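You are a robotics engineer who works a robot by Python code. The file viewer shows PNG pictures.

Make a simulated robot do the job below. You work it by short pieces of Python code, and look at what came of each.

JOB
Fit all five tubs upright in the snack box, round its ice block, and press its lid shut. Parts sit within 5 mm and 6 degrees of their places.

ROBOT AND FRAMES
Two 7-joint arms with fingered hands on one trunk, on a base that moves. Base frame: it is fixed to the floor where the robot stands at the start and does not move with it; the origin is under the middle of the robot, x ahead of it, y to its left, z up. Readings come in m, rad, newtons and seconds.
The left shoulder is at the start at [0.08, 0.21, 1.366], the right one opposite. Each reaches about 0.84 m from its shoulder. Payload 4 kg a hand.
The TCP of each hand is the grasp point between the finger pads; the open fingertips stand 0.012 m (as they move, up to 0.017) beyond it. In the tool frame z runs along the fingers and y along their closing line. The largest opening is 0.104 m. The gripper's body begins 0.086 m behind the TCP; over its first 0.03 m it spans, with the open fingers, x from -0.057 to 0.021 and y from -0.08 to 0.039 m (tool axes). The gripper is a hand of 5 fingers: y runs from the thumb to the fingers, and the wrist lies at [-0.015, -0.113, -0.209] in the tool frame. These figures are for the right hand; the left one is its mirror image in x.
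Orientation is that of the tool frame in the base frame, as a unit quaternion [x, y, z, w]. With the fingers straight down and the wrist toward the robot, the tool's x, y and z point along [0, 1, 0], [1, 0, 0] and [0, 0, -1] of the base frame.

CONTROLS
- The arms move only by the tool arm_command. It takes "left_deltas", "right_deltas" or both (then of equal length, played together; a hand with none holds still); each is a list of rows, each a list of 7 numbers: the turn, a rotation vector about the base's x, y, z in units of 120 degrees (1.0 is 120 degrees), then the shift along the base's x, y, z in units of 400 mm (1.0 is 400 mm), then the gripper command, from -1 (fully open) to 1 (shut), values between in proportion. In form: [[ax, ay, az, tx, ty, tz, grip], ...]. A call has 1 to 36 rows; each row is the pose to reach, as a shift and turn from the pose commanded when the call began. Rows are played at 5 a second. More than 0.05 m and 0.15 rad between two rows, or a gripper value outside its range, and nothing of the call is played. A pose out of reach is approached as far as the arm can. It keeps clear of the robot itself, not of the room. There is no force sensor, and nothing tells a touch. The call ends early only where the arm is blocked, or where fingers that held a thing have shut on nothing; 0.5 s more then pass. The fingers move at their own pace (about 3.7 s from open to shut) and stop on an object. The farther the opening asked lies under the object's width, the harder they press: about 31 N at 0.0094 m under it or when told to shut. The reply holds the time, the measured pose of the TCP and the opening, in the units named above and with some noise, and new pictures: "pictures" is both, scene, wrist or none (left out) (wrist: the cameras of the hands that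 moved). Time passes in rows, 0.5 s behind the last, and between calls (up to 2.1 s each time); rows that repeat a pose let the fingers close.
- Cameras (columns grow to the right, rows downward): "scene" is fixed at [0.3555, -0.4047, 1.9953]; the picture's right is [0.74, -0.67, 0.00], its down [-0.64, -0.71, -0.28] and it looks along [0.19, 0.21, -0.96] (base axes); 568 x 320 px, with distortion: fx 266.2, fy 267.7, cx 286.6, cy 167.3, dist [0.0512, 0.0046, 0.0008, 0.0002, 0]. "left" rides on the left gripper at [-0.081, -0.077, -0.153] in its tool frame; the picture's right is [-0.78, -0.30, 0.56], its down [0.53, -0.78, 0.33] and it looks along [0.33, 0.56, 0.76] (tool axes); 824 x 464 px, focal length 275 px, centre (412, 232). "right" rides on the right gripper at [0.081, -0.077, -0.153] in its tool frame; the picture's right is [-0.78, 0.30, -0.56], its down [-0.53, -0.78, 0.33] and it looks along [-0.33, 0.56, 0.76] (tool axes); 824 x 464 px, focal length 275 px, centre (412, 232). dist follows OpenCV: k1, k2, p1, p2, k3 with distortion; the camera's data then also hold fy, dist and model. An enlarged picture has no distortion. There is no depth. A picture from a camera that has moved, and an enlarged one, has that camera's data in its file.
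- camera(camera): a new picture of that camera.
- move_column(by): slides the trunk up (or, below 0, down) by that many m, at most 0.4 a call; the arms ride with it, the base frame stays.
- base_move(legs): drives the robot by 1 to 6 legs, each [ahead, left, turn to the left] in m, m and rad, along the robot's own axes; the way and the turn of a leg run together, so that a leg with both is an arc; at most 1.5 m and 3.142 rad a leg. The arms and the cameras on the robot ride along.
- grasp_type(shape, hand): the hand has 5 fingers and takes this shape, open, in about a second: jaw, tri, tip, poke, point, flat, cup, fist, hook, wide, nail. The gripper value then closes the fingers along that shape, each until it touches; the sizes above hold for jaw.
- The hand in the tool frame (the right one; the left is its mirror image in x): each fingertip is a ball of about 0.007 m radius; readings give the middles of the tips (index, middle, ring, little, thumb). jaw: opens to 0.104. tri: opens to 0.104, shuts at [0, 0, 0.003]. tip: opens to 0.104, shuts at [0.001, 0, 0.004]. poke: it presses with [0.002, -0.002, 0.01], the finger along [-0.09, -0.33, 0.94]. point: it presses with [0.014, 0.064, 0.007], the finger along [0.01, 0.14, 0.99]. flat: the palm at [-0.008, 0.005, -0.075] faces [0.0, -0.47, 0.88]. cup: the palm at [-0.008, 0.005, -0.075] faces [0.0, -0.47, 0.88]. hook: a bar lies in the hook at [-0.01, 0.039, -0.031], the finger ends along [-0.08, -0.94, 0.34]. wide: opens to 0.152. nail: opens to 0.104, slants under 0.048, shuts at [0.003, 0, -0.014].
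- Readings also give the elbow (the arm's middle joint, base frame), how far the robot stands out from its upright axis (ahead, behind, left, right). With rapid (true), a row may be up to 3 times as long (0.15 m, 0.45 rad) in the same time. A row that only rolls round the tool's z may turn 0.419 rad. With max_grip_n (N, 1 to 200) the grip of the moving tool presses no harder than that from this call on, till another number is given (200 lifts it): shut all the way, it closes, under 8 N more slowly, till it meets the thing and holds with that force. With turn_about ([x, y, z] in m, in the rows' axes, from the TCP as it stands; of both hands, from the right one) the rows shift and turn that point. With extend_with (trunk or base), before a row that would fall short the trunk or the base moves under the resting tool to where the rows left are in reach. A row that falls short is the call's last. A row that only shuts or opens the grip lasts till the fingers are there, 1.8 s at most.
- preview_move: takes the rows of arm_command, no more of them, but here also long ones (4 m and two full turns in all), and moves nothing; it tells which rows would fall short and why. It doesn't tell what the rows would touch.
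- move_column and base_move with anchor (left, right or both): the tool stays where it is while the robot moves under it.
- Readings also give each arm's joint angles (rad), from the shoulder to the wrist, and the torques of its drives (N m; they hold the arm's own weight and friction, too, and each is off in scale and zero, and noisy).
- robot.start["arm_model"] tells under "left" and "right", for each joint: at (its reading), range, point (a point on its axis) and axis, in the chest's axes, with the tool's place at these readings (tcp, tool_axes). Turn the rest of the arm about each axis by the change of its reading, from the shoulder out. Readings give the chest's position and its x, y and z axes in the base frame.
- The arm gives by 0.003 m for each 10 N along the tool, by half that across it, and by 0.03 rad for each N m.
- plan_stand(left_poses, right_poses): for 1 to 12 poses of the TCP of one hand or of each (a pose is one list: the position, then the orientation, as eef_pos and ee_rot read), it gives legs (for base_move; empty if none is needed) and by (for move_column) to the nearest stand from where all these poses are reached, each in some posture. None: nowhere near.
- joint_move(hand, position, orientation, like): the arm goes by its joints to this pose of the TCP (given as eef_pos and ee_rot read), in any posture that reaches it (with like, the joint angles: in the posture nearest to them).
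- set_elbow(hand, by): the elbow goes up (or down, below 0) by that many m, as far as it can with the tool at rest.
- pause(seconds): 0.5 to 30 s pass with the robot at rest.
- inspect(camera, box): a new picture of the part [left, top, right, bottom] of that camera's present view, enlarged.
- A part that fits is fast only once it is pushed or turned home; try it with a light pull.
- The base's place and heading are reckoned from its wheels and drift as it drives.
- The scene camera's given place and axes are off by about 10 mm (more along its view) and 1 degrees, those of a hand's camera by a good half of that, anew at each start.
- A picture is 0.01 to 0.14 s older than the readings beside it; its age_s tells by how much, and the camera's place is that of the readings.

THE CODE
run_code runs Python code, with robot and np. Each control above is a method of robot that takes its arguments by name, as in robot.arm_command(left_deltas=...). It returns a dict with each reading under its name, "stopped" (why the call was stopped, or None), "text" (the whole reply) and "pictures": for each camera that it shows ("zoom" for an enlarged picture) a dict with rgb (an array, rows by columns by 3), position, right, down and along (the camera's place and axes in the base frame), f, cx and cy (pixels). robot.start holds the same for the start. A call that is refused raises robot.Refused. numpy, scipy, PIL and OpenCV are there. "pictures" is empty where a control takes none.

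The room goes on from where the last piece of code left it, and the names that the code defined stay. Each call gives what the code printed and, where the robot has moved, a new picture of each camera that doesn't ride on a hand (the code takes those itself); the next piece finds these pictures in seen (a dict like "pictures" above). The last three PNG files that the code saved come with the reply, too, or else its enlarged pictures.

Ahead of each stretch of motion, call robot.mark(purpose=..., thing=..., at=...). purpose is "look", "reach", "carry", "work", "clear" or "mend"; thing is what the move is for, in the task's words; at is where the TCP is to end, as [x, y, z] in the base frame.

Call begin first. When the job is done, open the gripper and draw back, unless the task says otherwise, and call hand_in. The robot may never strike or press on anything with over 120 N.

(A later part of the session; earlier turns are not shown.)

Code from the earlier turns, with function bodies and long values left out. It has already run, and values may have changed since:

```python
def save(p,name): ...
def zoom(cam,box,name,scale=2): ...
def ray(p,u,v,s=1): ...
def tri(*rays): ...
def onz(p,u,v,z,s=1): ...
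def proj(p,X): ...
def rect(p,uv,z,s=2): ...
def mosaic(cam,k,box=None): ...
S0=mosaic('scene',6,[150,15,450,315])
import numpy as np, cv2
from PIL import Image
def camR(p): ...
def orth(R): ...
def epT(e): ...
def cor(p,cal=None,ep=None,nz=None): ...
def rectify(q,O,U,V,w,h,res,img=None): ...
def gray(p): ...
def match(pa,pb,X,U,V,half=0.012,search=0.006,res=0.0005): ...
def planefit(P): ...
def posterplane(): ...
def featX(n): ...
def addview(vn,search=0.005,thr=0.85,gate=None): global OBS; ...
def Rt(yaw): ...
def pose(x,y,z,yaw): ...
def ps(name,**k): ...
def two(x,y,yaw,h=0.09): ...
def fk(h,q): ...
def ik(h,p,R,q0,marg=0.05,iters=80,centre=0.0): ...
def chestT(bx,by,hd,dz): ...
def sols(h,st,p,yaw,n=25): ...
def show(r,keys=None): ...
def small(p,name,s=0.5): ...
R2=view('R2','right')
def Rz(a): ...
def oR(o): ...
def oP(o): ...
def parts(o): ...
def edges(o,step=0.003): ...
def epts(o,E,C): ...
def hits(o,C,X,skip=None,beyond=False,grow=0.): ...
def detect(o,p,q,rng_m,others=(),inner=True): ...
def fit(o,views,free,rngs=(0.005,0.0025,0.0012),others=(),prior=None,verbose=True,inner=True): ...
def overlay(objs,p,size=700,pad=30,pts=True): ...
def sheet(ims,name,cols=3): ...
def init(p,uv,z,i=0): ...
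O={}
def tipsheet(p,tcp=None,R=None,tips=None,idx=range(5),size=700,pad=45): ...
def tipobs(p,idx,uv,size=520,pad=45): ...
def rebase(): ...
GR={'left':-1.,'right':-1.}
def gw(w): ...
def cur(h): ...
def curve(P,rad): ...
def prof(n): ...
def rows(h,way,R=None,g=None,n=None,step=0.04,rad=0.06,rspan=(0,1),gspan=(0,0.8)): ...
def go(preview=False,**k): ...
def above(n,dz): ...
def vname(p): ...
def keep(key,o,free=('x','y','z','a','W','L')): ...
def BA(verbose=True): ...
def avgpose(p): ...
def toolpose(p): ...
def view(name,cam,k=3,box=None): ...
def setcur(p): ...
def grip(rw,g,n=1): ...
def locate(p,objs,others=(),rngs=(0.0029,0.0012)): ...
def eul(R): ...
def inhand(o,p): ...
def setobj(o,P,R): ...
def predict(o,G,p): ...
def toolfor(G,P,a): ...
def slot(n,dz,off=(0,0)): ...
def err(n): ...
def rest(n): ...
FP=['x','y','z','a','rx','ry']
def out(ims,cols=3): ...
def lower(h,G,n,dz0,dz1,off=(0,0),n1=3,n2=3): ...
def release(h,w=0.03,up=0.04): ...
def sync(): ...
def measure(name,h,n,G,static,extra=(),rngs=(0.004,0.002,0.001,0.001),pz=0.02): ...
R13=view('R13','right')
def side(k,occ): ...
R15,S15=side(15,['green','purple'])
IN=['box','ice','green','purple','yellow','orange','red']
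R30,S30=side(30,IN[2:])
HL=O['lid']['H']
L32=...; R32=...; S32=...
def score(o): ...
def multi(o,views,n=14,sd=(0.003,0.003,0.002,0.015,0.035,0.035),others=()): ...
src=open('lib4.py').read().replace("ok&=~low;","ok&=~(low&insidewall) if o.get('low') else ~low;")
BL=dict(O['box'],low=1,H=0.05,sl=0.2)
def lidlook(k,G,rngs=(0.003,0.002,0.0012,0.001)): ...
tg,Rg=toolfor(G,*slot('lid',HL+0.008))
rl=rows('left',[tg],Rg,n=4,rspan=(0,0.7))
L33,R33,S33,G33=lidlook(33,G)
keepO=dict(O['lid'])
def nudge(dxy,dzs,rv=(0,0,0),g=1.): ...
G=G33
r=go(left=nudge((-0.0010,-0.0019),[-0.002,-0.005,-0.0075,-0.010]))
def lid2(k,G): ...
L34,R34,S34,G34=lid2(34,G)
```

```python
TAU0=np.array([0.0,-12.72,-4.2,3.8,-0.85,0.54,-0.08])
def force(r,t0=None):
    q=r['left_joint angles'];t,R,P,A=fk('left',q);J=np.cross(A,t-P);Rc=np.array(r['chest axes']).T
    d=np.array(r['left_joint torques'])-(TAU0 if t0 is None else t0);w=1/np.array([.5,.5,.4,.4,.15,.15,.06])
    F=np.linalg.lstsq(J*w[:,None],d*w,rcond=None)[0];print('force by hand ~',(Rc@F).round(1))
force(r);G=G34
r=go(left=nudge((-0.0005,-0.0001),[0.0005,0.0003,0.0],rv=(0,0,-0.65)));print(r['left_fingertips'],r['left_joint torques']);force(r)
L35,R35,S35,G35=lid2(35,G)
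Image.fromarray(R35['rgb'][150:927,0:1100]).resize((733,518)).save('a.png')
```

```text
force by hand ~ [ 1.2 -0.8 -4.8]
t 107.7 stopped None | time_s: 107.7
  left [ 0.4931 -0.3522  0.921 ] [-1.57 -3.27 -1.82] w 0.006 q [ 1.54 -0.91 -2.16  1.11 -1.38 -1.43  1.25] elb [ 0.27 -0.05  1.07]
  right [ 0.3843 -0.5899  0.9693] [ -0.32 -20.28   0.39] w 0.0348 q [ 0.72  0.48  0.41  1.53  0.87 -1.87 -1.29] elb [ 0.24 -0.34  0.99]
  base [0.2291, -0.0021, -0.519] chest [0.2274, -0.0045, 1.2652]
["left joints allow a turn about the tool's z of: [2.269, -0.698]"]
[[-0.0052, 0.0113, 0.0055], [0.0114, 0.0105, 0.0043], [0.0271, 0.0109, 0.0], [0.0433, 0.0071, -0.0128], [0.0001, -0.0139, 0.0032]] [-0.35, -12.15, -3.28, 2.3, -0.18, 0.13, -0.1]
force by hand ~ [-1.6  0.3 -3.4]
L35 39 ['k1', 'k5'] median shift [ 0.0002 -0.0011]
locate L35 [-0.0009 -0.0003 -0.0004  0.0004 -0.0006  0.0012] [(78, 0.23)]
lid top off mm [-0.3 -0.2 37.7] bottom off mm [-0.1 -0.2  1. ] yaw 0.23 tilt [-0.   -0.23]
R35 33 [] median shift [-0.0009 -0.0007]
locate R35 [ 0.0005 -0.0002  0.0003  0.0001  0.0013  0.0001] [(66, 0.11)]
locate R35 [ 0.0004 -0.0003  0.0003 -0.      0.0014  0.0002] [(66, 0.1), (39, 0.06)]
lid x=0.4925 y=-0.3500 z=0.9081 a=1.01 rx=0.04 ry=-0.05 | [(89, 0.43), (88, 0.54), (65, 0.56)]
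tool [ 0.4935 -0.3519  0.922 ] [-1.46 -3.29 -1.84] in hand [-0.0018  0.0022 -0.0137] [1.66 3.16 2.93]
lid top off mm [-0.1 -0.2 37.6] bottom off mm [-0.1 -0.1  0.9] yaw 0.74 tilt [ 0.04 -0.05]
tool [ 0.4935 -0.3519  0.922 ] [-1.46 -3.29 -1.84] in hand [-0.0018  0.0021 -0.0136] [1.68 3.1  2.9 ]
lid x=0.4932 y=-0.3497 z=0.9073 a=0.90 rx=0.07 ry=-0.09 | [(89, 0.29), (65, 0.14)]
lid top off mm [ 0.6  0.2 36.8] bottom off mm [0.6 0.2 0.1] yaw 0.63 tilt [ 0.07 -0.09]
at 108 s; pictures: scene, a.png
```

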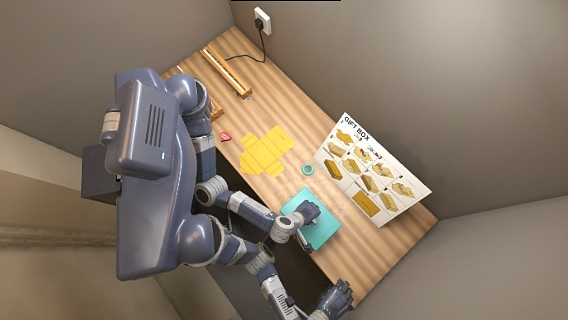

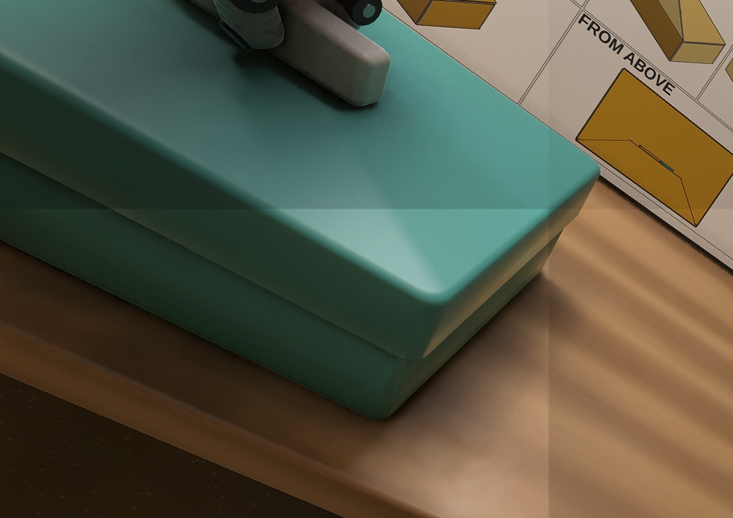

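```python
G=G35
r=go(left=nudge((0,0),[0.002,0.0038]));print(r['left_fingertips'],r['left_joint torques']);force(r)
L36,R36,S36,G36=lid2(36,G)
Image.fromarray(R36['rgb'][150:927,0:1100]).resize((550,388)).save('a.png')
```

```text
t 108.4 stopped None | time_s: 108.4
  left [ 0.493  -0.3529  0.9232] [-1.17 -3.18 -1.83] w 0.006 q [ 1.54 -0.91 -2.16  1.11 -1.38 -1.44  1.25] elb [ 0.26 -0.05  1.07]
  right [ 0.3842 -0.5902  0.9692] [ -0.32 -20.28   0.39] w 0.0348 q [ 0.72  0.48  0.41  1.53  0.87 -1.88 -1.29] elb [ 0.24 -0.34  0.99]
  base [0.2291, -0.0021, -0.519] chest [0.2276, -0.005, 1.2651]
["left joints allow a turn about the tool's z of: [2.269, -0.698]"]
[[-0.0052, 0.0113, 0.0055], [0.0114, 0.0105, 0.0043], [0.0271, 0.0109, 0.0], [0.0433, 0.0071, -0.0128], [0.0001, -0.0139, 0.0032]] [0.27, -13.46, -4.21, 4.33, -0.91, 0.42, -0.14]
force by hand ~ [-0.4  0.9  1.5]
L36 39 ['k1', 'k5'] median shift [0.0002 0.0005]
locate L36 [-0.0001  0.0004  0.0002  0.0005  0.0012 -0.0014] [(78, 0.22)]
lid top off mm [-1.2 -0.6 37.9] bottom off mm [-1.2 -0.4  1.3] yaw 0.71 tilt [0.25 0.02]
R36 33 [] median shift [-0.0008 -0.0006]
locate R36 [ 0.0005 -0.0003  0.0005  0.0001  0.0011  0.0001] [(66, 0.1)]
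locate R36 [ 0.0004 -0.0003  0.0004 -0.      0.0013  0.0002] [(66, 0.1), (39, 0.06)]
lid x=0.4917 y=-0.3501 z=0.9080 a=0.81 rx=0.16 ry=-0.27 | [(90, 0.41), (90, 0.53), (66, 0.41)]
tool [ 0.4925 -0.3523  0.9222] [-1.27 -3.16 -1.85] in hand [-0.0017  0.0025 -0.0141] [1.57 2.82 2.73]
lid top off mm [-1.  -0.2 37.4] bottom off mm [-0.8 -0.1  0.8] yaw 0.54 tilt [ 0.16 -0.27]
tool [ 0.4925 -0.3523  0.9222] [-1.27 -3.16 -1.85] in hand [-0.0021  0.0022 -0.0136] [1.43 2.86 2.66]
lid x=0.4922 y=-0.3498 z=0.9073 a=0.67 rx=-0.01 ry=-0.25 | [(90, 0.3), (67, 0.16)]
lid top off mm [-0.5  0.1 36.7] bottom off mm [-0.4  0.   0.1] yaw 0.4 tilt [-0.01 -0.25]
at 108 s; pictures: scene, a.png
```

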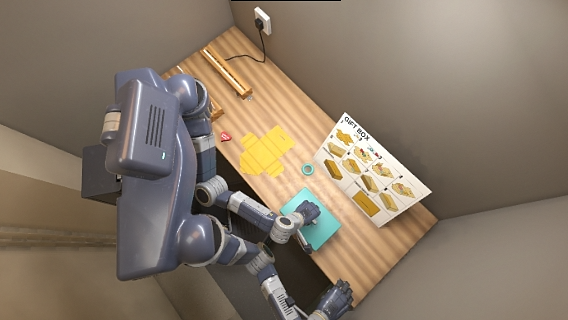

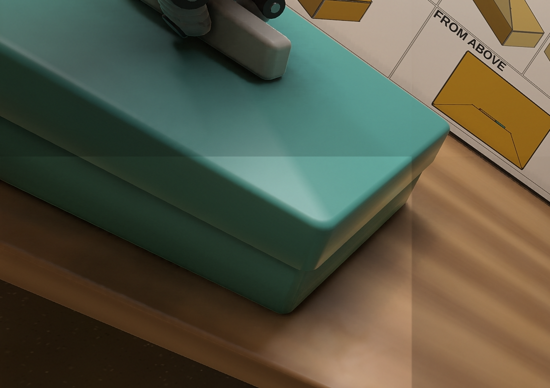

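```python
G=G36
r=go(left=nudge((0.0003,0),[0.0008,0.0006,-0.001,-0.003,-0.0055],rv=(0,0.1,-0.5)));print(r['left_fingertips'],r['left_joint torques']);force(r)
L37,R37,S37,G37=lid2(37,G)
Image.fromarray(R37['rgb'][150:927,0:1100]).resize((550,388)).save('a.png')
```

```text
t 109.8 stopped None | time_s: 109.8
  left [ 0.4928 -0.3529  0.9188] [-1.32 -3.19 -2.15] w 0.006 q [ 1.54 -0.91 -2.15  1.11 -1.38 -1.42  1.24] elb [ 0.27 -0.05  1.07]
  right [ 0.3843 -0.5901  0.9693] [ -0.32 -20.28   0.39] w 0.0348 q [ 0.72  0.48  0.41  1.53  0.87 -1.88 -1.29] elb [ 0.24 -0.34  0.99]
  base [0.2291, -0.0021, -0.519] chest [0.2276, -0.005, 1.2652]
["left joints allow a turn about the tool's z of: [2.269, -0.698]"]
[[-0.0052, 0.0113, 0.0055], [0.0114, 0.0105, 0.0043], [0.0271, 0.0109, 0.0], [0.0433, 0.0071, -0.0128], [0.0001, -0.0139, 0.0032]] [-0.36, -12.67, -4.11, 4.57, -0.87, 0.51, -0.14]
force by hand ~ [-0.3  0.6  0.9]
L37 40 ['k1', 'k5'] median shift [-0.0007  0.0005]
locate L37 [-0.0002 -0.0002  0.0003 -0.0006  0.0008  0.0029] [(80, 0.2)]
lid top off mm [-0.3 -0.6 33.9] bottom off mm [-0.2 -0.6 -2.7] yaw -0.03 tilt [ 0.12 -0.2 ]
R37 33 [] median shift [-0.0009 -0.0006]
locate R37 [ 0.0004 -0.0002  0.0004  0.0001  0.0013  0.0001] [(66, 0.1)]
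locate R37 [ 0.0003 -0.0003  0.0003 -0.      0.0014  0.0002] [(66, 0.1), (39, 0.07)]
lid x=0.4928 y=-0.3504 z=0.9040 a=0.31 rx=0.51 ry=-0.18 | [(83, 0.42), (90, 0.47), (70, 0.6)]
tool [ 0.4936 -0.3525  0.9182] [-1.17 -3.12 -2.36] in hand [-0.0017  0.0023 -0.0141] [1.82 2.88 2.73]
lid top off mm [ 0.1 -0.5 33.5] bottom off mm [ 0.2 -0.2 -3.2] yaw 0.04 tilt [ 0.51 -0.18]
tool [ 0.4936 -0.3525  0.9182] [-1.17 -3.12 -2.36] in hand [-0.002   0.0022 -0.0138] [1.7  2.86 2.67]
lid x=0.4933 y=-0.3501 z=0.9033 a=0.20 rx=0.37 ry=-0.14 | [(90, 0.26), (70, 0.12)]
lid top off mm [ 0.6 -0.2 32.7] bottom off mm [ 0.7  0.  -3.9] yaw -0.07 tilt [ 0.37 -0.14]
at 110 s; pictures: scene, a.png
```

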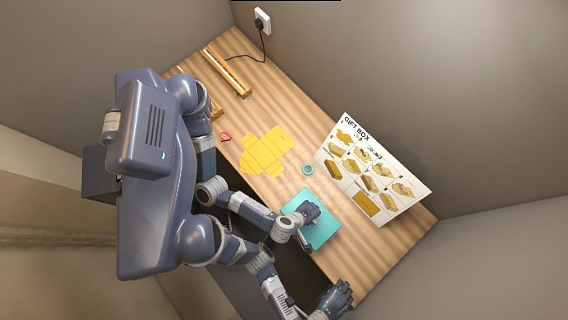

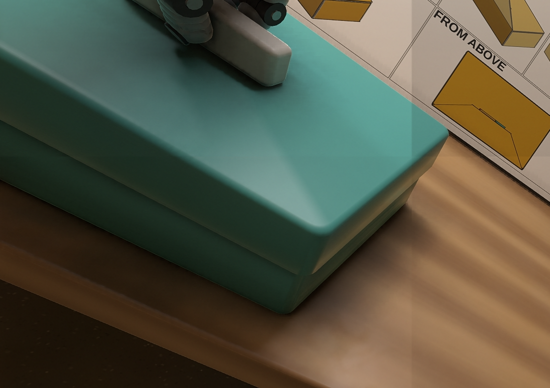

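```python
G=G37
robot.mark(purpose='work',thing='lid',at=(cur('left')[0]+[0,0,-0.01]).tolist())
r=go(left=nudge((-0.0003,0),[-0.003,-0.006,-0.009,-0.012],rv=(-0.2,0,0)));print(r['left_fingertips'],r['left_joint torques']);force(r)
L38,R38,S38,G38=lid2(38,G)
Image.fromarray(R38['rgb'][150:927,0:1100]).resize((550,388)).save('a.png')
```

```text
t 110.8 stopped None | time_s: 110.8
  left [ 0.4928 -0.3522  0.9156] [-1.8 -3.2 -2.3] w 0.0054 q [ 1.54 -0.9  -2.15  1.11 -1.37 -1.41  1.26] elb [ 0.27 -0.05  1.07]
  right [ 0.3844 -0.5901  0.9694] [ -0.23 -20.36   0.37] w 0.0348 q [ 0.72  0.48  0.41  1.53  0.87 -1.87 -1.29] elb [ 0.24 -0.34  0.99]
  base [0.2291, -0.0021, -0.519] chest [0.2265, -0.002, 1.2661]
["left joints allow a turn about the tool's z of: [2.269, -0.698]"]
[[-0.0054, 0.0117, 0.0052], [0.0114, 0.0105, 0.0043], [0.0276, 0.0102, -0.0001], [0.0433, 0.0071, -0.0128], [-0.0003, -0.0135, 0.003]] [0.24, -8.0, -0.41, -0.06, 0.63, 0.09, -0.15]
force by hand ~ [  0.8  -1.6 -14.4]
L38 40 ['k1', 'k5'] median shift [-0.0005  0.0009]
locate L38 [ 0.0001 -0.0003  0.0005 -0.0012  0.0011  0.0012] [(80, 0.18)]
lid top off mm [-0.8 -0.4 30.1] bottom off mm [-0.7 -0.5 -6.5] yaw -0.05 tilt [-0.24 -0.12]
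R38 33 [] median shift [-0.0004  0.0002]
locate R38 [ 0.0001 -0.      0.0003 -0.0001  0.0007 -0.0011] [(66, 0.13)]
locate R38 [-0.0002 -0.0002  0.0001 -0.0006  0.0011 -0.0009] [(66, 0.13), (39, 0.09)]
lid x=0.4918 y=-0.3500 z=0.9015 a=0.17 rx=-0.11 ry=0.09 | [(99, 0.32), (88, 0.53), (69, 0.33)]
tool [ 0.493  -0.352   0.9146] [-1.81 -3.07 -2.35] in hand [-0.002   0.0023 -0.0129] [1.83 3.08 2.62]
lid top off mm [-0.9 -0.2 30.9] bottom off mm [-1.  -0.2 -5.7] yaw -0.1 tilt [-0.11  0.09]
tool [ 0.493  -0.352   0.9146] [-1.81 -3.07 -2.35] in hand [-0.0022  0.0023 -0.0128] [1.8  2.93 2.62]
lid x=0.4926 y=-0.3497 z=0.9006 a=0.14 rx=-0.11 ry=-0.13 | [(88, 0.42), (70, 0.12)]
lid top off mm [-0.1  0.1 30. ] bottom off mm [-0.   0.  -6.6] yaw -0.13 tilt [-0.11 -0.13]
at 111 s; pictures: scene, a.png
```

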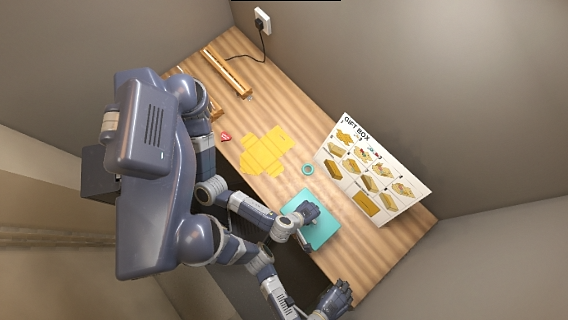

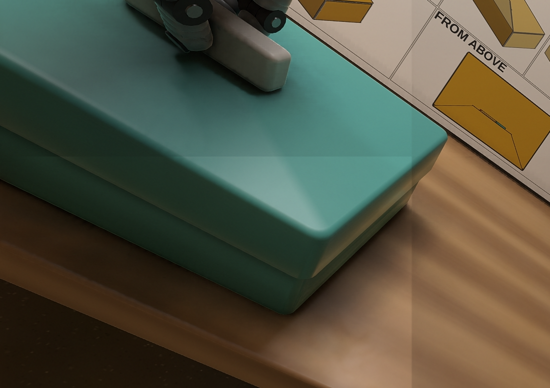

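```python
G=G38
r=go(left=nudge((0,0),[-0.003,-0.006,-0.008,-0.010]));print(r['left_fingertips'],r['left_joint torques']);force(r)
L39,R39,S39,G39=lid2(39,G)
Image.fromarray(R39['rgb'][150:927,0:1100]).resize((550,388)).save('a.png')
```

```text
t 111.8 stopped None | time_s: 111.8
  left [ 0.4929 -0.3515  0.9116] [-2.13 -3.36 -1.96] w 0.0069 q [ 1.54 -0.9  -2.14  1.1  -1.38 -1.4   1.27] elb [ 0.27 -0.05  1.07]
  right [ 0.3833 -0.5893  0.9702] [ -0.26 -20.36   0.54] w 0.0348 q [ 0.72  0.48  0.41  1.52  0.87 -1.87 -1.29] elb [ 0.24 -0.34  0.99]
  base [0.2291, -0.002, -0.517] chest [0.2275, 0.0006, 1.2674]
["left joints allow a turn about the tool's z of: [2.269, -0.698]"]
[[-0.0101, 0.0106, 0.0054], [0.0109, 0.0116, 0.003], [0.0276, 0.0102, -0.0001], [0.0433, 0.0071, -0.0128], [-0.0005, -0.014, 0.0026]] [-1.45, -3.58, 2.89, -3.71, 2.87, 0.55, -0.09]
force by hand ~ [  0.3  -7.4 -29.9]
L39 39 ['k1', 'k5'] median shift [-0.0007 -0.0013]
locate L39 [-0.0006 -0.001  -0.0003  0.0009  0.0002  0.0009] [(78, 0.19)]
lid top off mm [-0.3  0.7 28.7] bottom off mm [-0.1  0.5 -8. ] yaw 0.17 tilt [-0.41 -0.38]
R39 33 [] median shift [-0.0013 -0.0003]
locate R39 [ 0.0005 -0.      0.0004 -0.0005  0.0017 -0.0004] [(66, 0.16)]
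locate R39 [-0.     -0.0005  0.0001 -0.0015  0.0025 -0.0001] [(66, 0.14), (39, 0.1)]
lid x=0.4925 y=-0.3500 z=0.9002 a=0.28 rx=0.01 ry=-0.05 | [(94, 0.72), (92, 0.49), (70, 0.4)]
tool [ 0.4937 -0.3511  0.9122] [-2.06 -3.4  -2.06] in hand [-0.0019  0.0015 -0.0119] [2.21 3.26 2.47]
lid top off mm [-0.2 -0.1 29.6] bottom off mm [-0.1 -0.1 -7. ] yaw 0.01 tilt [ 0.01 -0.05]
tool [ 0.4937 -0.3511  0.9122] [-2.06 -3.4  -2.06] in hand [-0.0024  0.0013 -0.0114] [1.95 3.32 2.29]
lid x=0.4929 y=-0.3498 z=0.8997 a=0.13 rx=-0.11 ry=-0.13 | [(92, 0.32), (70, 0.13)]
lid top off mm [ 0.3  0.1 29.1] bottom off mm [ 0.4  0.  -7.5] yaw -0.14 tilt [-0.11 -0.13]
at 112 s; pictures: scene, a.png
```

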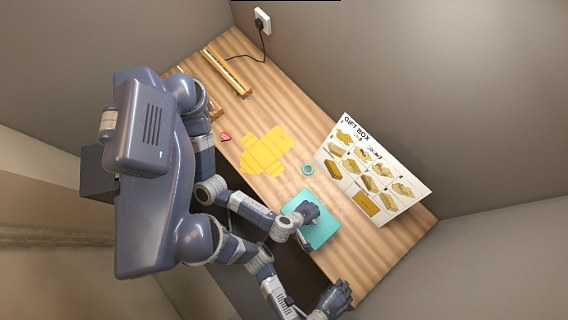

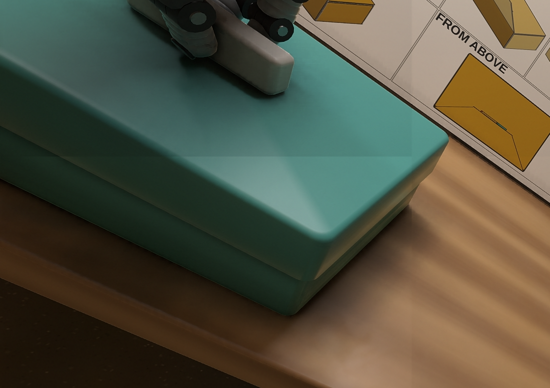

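```python
G=G39
r=go(left=nudge((0,0.0005),[-0.003,-0.006,-0.008]));print(r['left_fingertips'],r['left_joint torques']);force(r)
L40,R40,S40,G40=lid2(40,G)
Image.fromarray(R40['rgb'][50:927,0:1100]).resize((733,585)).save('a.png')
```

```text
t 112.7 stopped None | time_s: 112.7
  left [ 0.4936 -0.3512  0.911 ] [-2.45 -3.69 -1.95] w 0.0071 q [ 1.54 -0.9  -2.14  1.09 -1.38 -1.39  1.28] elb [ 0.27 -0.05  1.07]
  right [ 0.3837 -0.5868  0.9713] [ -0.43 -20.36   0.57] w 0.0348 q [ 0.72  0.48  0.41  1.52  0.87 -1.87 -1.29] elb [ 0.24 -0.34  0.99]
  base [0.2291, -0.002, -0.519] chest [0.2254, 0.0005, 1.2661]
["left joints allow a turn about the tool's z of: [2.269, -0.698]"]
[[-0.0101, 0.0106, 0.0054], [0.0109, 0.0116, 0.003], [0.0284, 0.0099, -0.0001], [0.0433, 0.0071, -0.0128], [-0.0006, -0.0138, 0.0014]] [-0.84, 0.05, 5.04, -6.82, 3.86, 0.34, -0.17]
force by hand ~ [  1.5  -8.9 -40.3]
L40 38 ['k1'] median shift [-0.001  0.   ]
locate L40 [-0.     -0.0007  0.0004  0.0001  0.0008  0.0011] [(76, 0.16)]
lid top off mm [-0.6 -0.5 28.5] bottom off mm [-0.4 -0.9 -8.1] yaw -0.16 tilt [-0.58 -0.2 ]
R40 33 [] median shift [-0.0011 -0.0001]
locate R40 [ 0.0005  0.0002  0.0003 -0.0004  0.0013 -0.0007] [(66, 0.12)]
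locate R40 [-0.0001 -0.0003 -0.0001 -0.0014  0.0022 -0.0003] [(66, 0.17), (39, 0.1)]
lid x=0.4925 y=-0.3500 z=0.9002 a=0.31 rx=0.02 ry=-0.02 | [(100, 0.65), (92, 0.5), (73, 0.39)]
tool [ 0.4937 -0.3513  0.9107] [-2.39 -3.62 -2.04] in hand [-0.002   0.0016 -0.0103] [2.56 3.5  2.5 ]
lid top off mm [-0.2 -0.1 29.6] bottom off mm [-0.2 -0.1 -7. ] yaw 0.04 tilt [ 0.02 -0.02]
tool [ 0.4937 -0.3513  0.9107] [-2.39 -3.62 -2.04] in hand [-0.0025  0.0015 -0.0098] [2.26 3.55 2.27]
lid x=0.4930 y=-0.3498 z=0.8997 a=0.12 rx=-0.13 ry=-0.10 | [(93, 0.31), (72, 0.13)]
lid top off mm [ 0.3  0.1 29.1] bottom off mm [ 0.3  0.  -7.5] yaw -0.15 tilt [-0.13 -0.1 ]
at 113 s; pictures: scene, a.png
```

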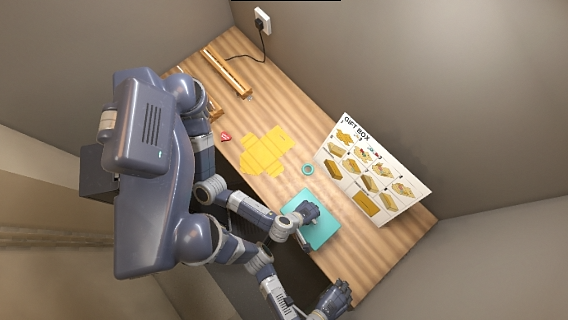

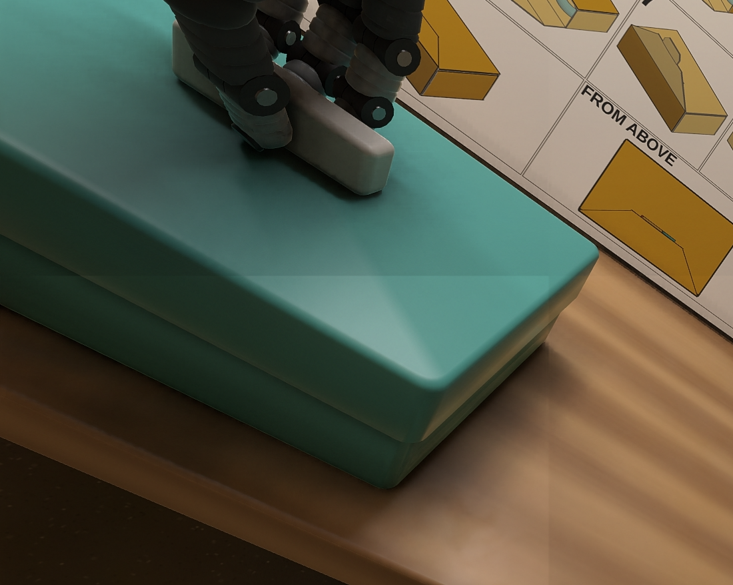

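```python
G=G39
r=go(left=nudge((0,-0.0003),[0.008,0.016,0.022,0.025,0.027]));print(r['left_fingertips'],r['left_joint torques']);force(r)
L41,R41,S41,G41=lid2(41,G)
Image.fromarray(R41['rgb'][50:927,0:1100]).resize((733,585)).save('a.png')
```

```text
t 114.0 stopped None | time_s: 114.0
  left [ 0.4932 -0.3519  0.9124] [-1.4  -2.78 -2.23] w 0.0063 q [ 1.54 -0.9  -2.13  1.11 -1.38 -1.41  1.25] elb [ 0.27 -0.05  1.07]
  right [ 0.3841 -0.5919  0.9705] [ -0.32 -20.28   0.39] w 0.0348 q [ 0.72  0.48  0.41  1.53  0.87 -1.88 -1.29] elb [ 0.24 -0.34  0.99]
  base [0.2291, -0.0022, -0.519] chest [0.2275, -0.0056, 1.2647]
["left joints allow a turn about the tool's z of: [2.269, -0.698]"]
[[-0.0101, 0.0106, 0.0054], [0.0102, 0.0111, 0.004], [0.0274, 0.0105, 0.0005], [0.0433, 0.0071, -0.0128], [-0.0006, -0.0138, 0.0014]] [-0.88, -15.89, -6.34, 4.17, -0.76, 1.11, -0.01]
force by hand ~ [-2.5 -1.9  5.1]
L41 38 ['k1'] median shift [0.0006 0.0002]
locate L41 [-0.0005 -0.0001  0.0004 -0.0007  0.0003 -0.0005] [(76, 0.16)]
lid top off mm [-0.8  0.1 30.7] bottom off mm [-1.3  0.4 -6. ] yaw -0.26 tilt [0.48 0.66]
R41 33 [] median shift [0.0003 0.001 ]
locate R41 [-0.0004 -0.0001  0.0005 -0.0004 -0.0007 -0.0008] [(66, 0.11)]
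locate R41 [-0.0008 -0.0005  0.0003 -0.0012 -0.0001 -0.0006] [(66, 0.11), (39, 0.09)]
lid x=0.4921 y=-0.3502 z=0.9006 a=0.17 rx=-0.20 ry=0.08 | [(97, 0.38), (91, 0.65), (72, 0.58)]
tool [ 0.4936 -0.3509  0.9128] [-1.36 -2.72 -2.2 ] in hand [-0.0021  0.001  -0.0121] [1.27 2.74 2.44]
lid top off mm [-0.5 -0.3 30. ] bottom off mm [-0.6 -0.4 -6.6] yaw -0.1 tilt [-0.2   0.08]
tool [ 0.4936 -0.3509  0.9128] [-1.36 -2.72 -2.2 ] in hand [-0.0022  0.0009 -0.012 ] [1.31 2.63 2.45]
lid x=0.4929 y=-0.3498 z=0.8997 a=0.11 rx=-0.13 ry=-0.12 | [(92, 0.34), (73, 0.13)]
lid top off mm [ 0.3  0.1 29.1] bottom off mm [ 0.3  0.  -7.5] yaw -0.16 tilt [-0.13 -0.12]
at 114 s; pictures: scene, a.png
```

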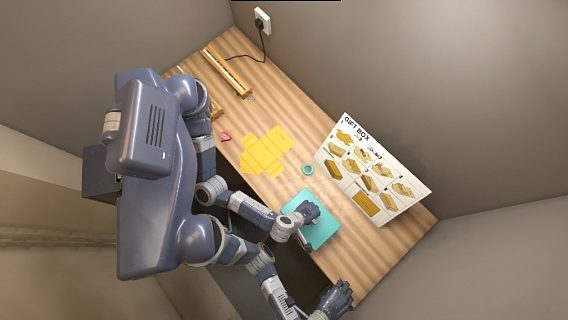

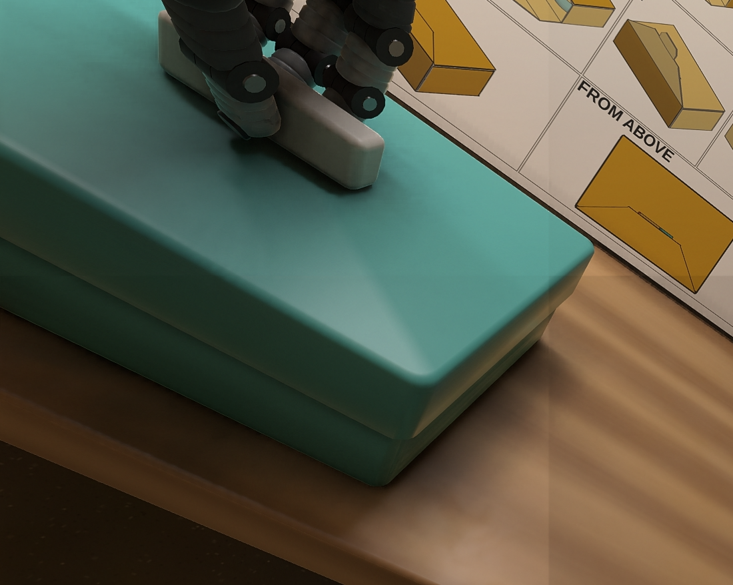

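```python
end=np.array([0.53,-0.19,1.0])
robot.mark(purpose='clear',thing='lid',at=end.tolist())
p0=cur('left')[0];a=np.zeros((1,7));a[0,6]=gw(0.045);GR['left']=gw(0.045)
rl=np.vstack([a,rows('left',[p0+[0,0,0.065],end],Rt(-20),gw(0.09),rspan=(0.3,1),rad=0.035)])
t=robot.preview_move(left_deltas=rl.tolist())['text'];print(t)
if t.startswith('every row'):
    r=go(left=rl)
    R42=view('R42','right',3,[0,0,549,309]);addview('R42',0.004,0.78);locate(R42,[]);locate(R42,[BL],[O['lid']],(0.0012,0.001))
    S42=view('S42','scene',6,[150,15,450,315])
    fit(O['lid'],[S42,R42],FP,(0.002,0.0012,0.001));err('lid')
    Image.fromarray(np.hstack([cv2.resize(p['rgb'],(950,950),interpolation=cv2.INTER_AREA) for p in(S0,S42)])).save('a.png')
    Image.fromarray(R42['rgb'][50:927,0:1100]).resize((733,585)).save('b.png')
```

```text
every row is in reach
left fingertips at the last pose, as now bent (base frame): [[0.536, -0.204, 0.997], [0.543, -0.184, 0.998], [0.549, -0.168, 1.002], [0.551, -0.152, 1.015], [0.516, -0.187, 1.0]]
t 117.5 stopped None | time_s: 117.5
  left [ 0.5306 -0.1908  1.0023] [ -0.16  -0.03 -20.2 ] w 0.0918 q [ 1.28 -0.68 -2.    2.03 -1.05 -1.6   0.39] elb [0.26 0.03 1.03]
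  right [ 0.3839 -0.5919  0.9701] [ -0.32 -20.28   0.39] w 0.0348 q [ 0.72  0.48  0.41  1.53  0.87 -1.88 -1.29] elb [ 0.24 -0.34  0.99]
  base [0.2291, -0.0021, -0.519] chest [0.2278, -0.0031, 1.2662]
["left joints allow a turn about the tool's z of: [1.396, -1.571]"]
R42 33 [] median shift [0.0004 0.0009]
locate R42 [-0.0006 -0.0002  0.0006 -0.0002 -0.0004 -0.0008] [(66, 0.06)]
locate R42 [-0.001  -0.0005  0.0003 -0.0009  0.0003 -0.0005] [(66, 0.11), (39, 0.1)]
lid x=0.4928 y=-0.3498 z=0.8997 a=0.11 rx=-0.10 ry=-0.09 | [(108, 0.44), (91, 0.1)]
lid top off mm [ 0.2  0.1 29.2] bottom off mm [ 0.2  0.  -7.5] yaw -0.16 tilt [-0.1  -0.09]
at 118 s; pictures: scene, a.png, b.png
```

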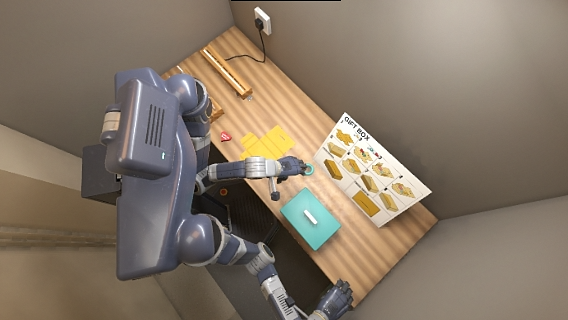

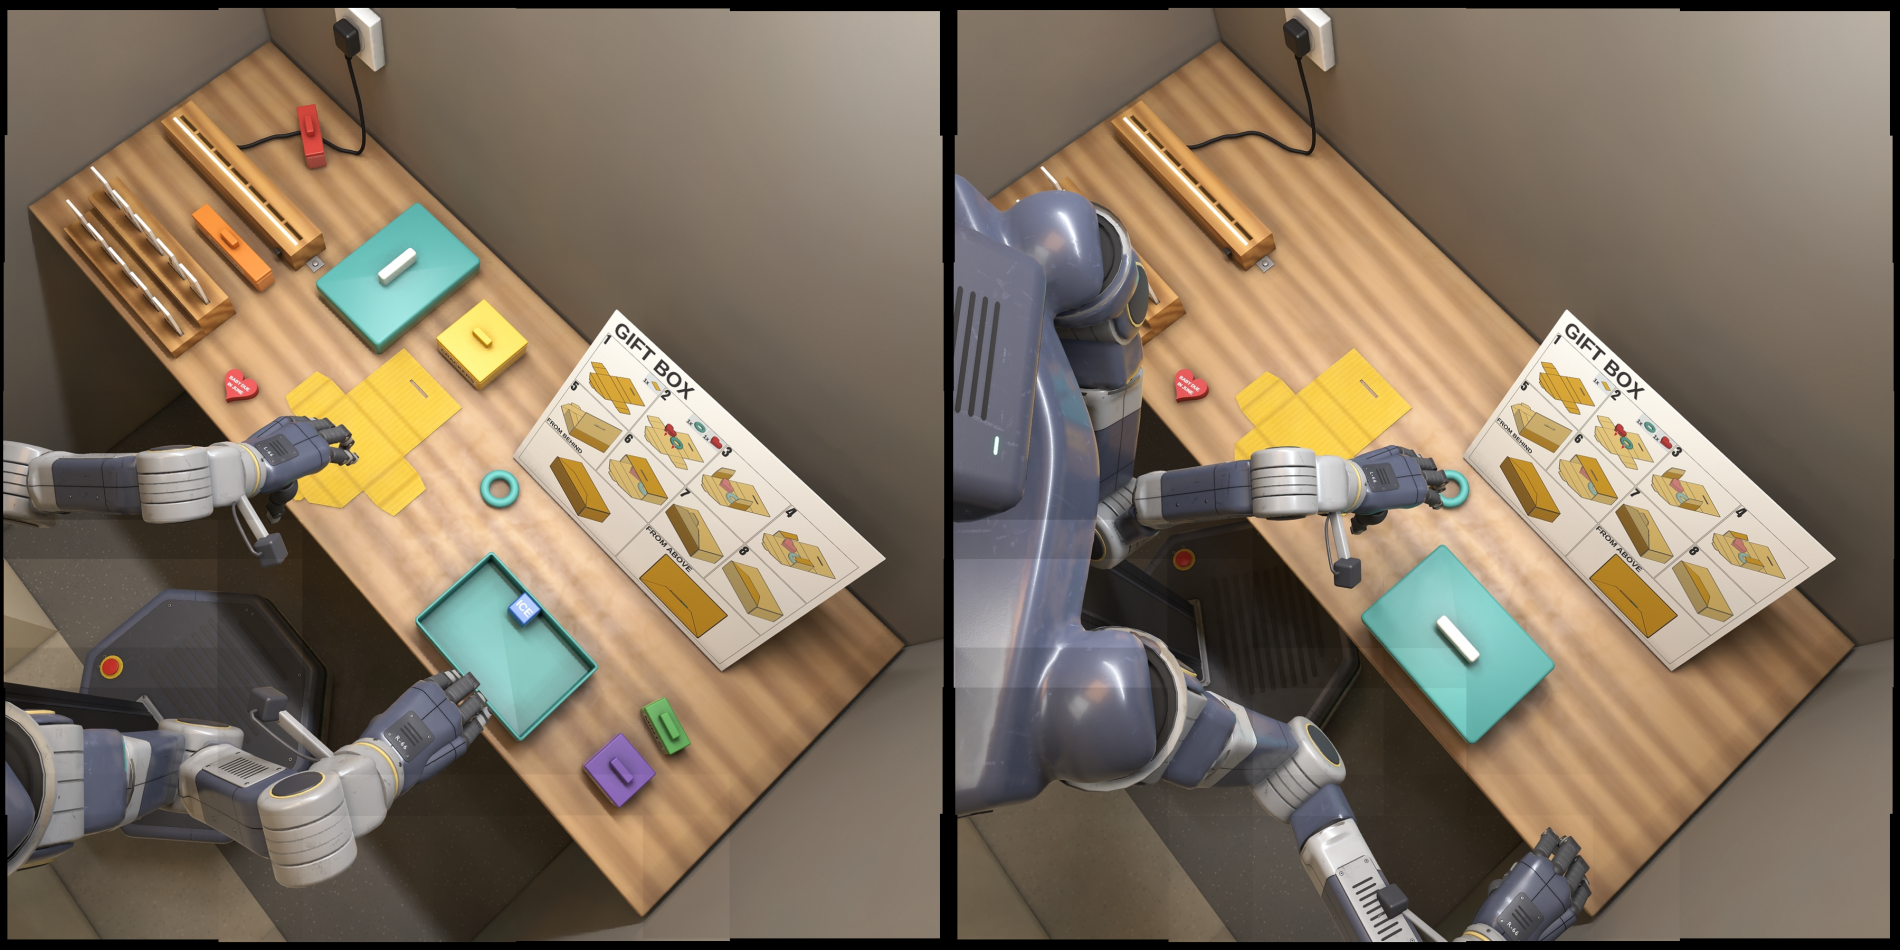

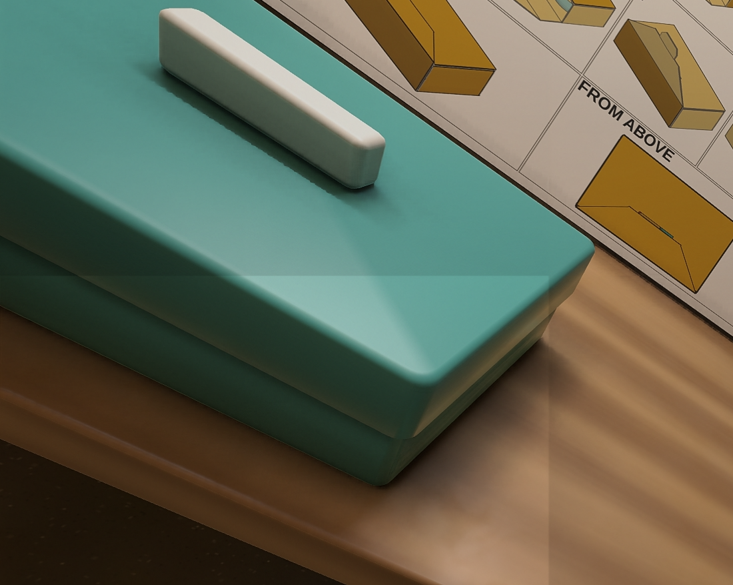

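Request:
hand_in()

```text
Handed in.
```

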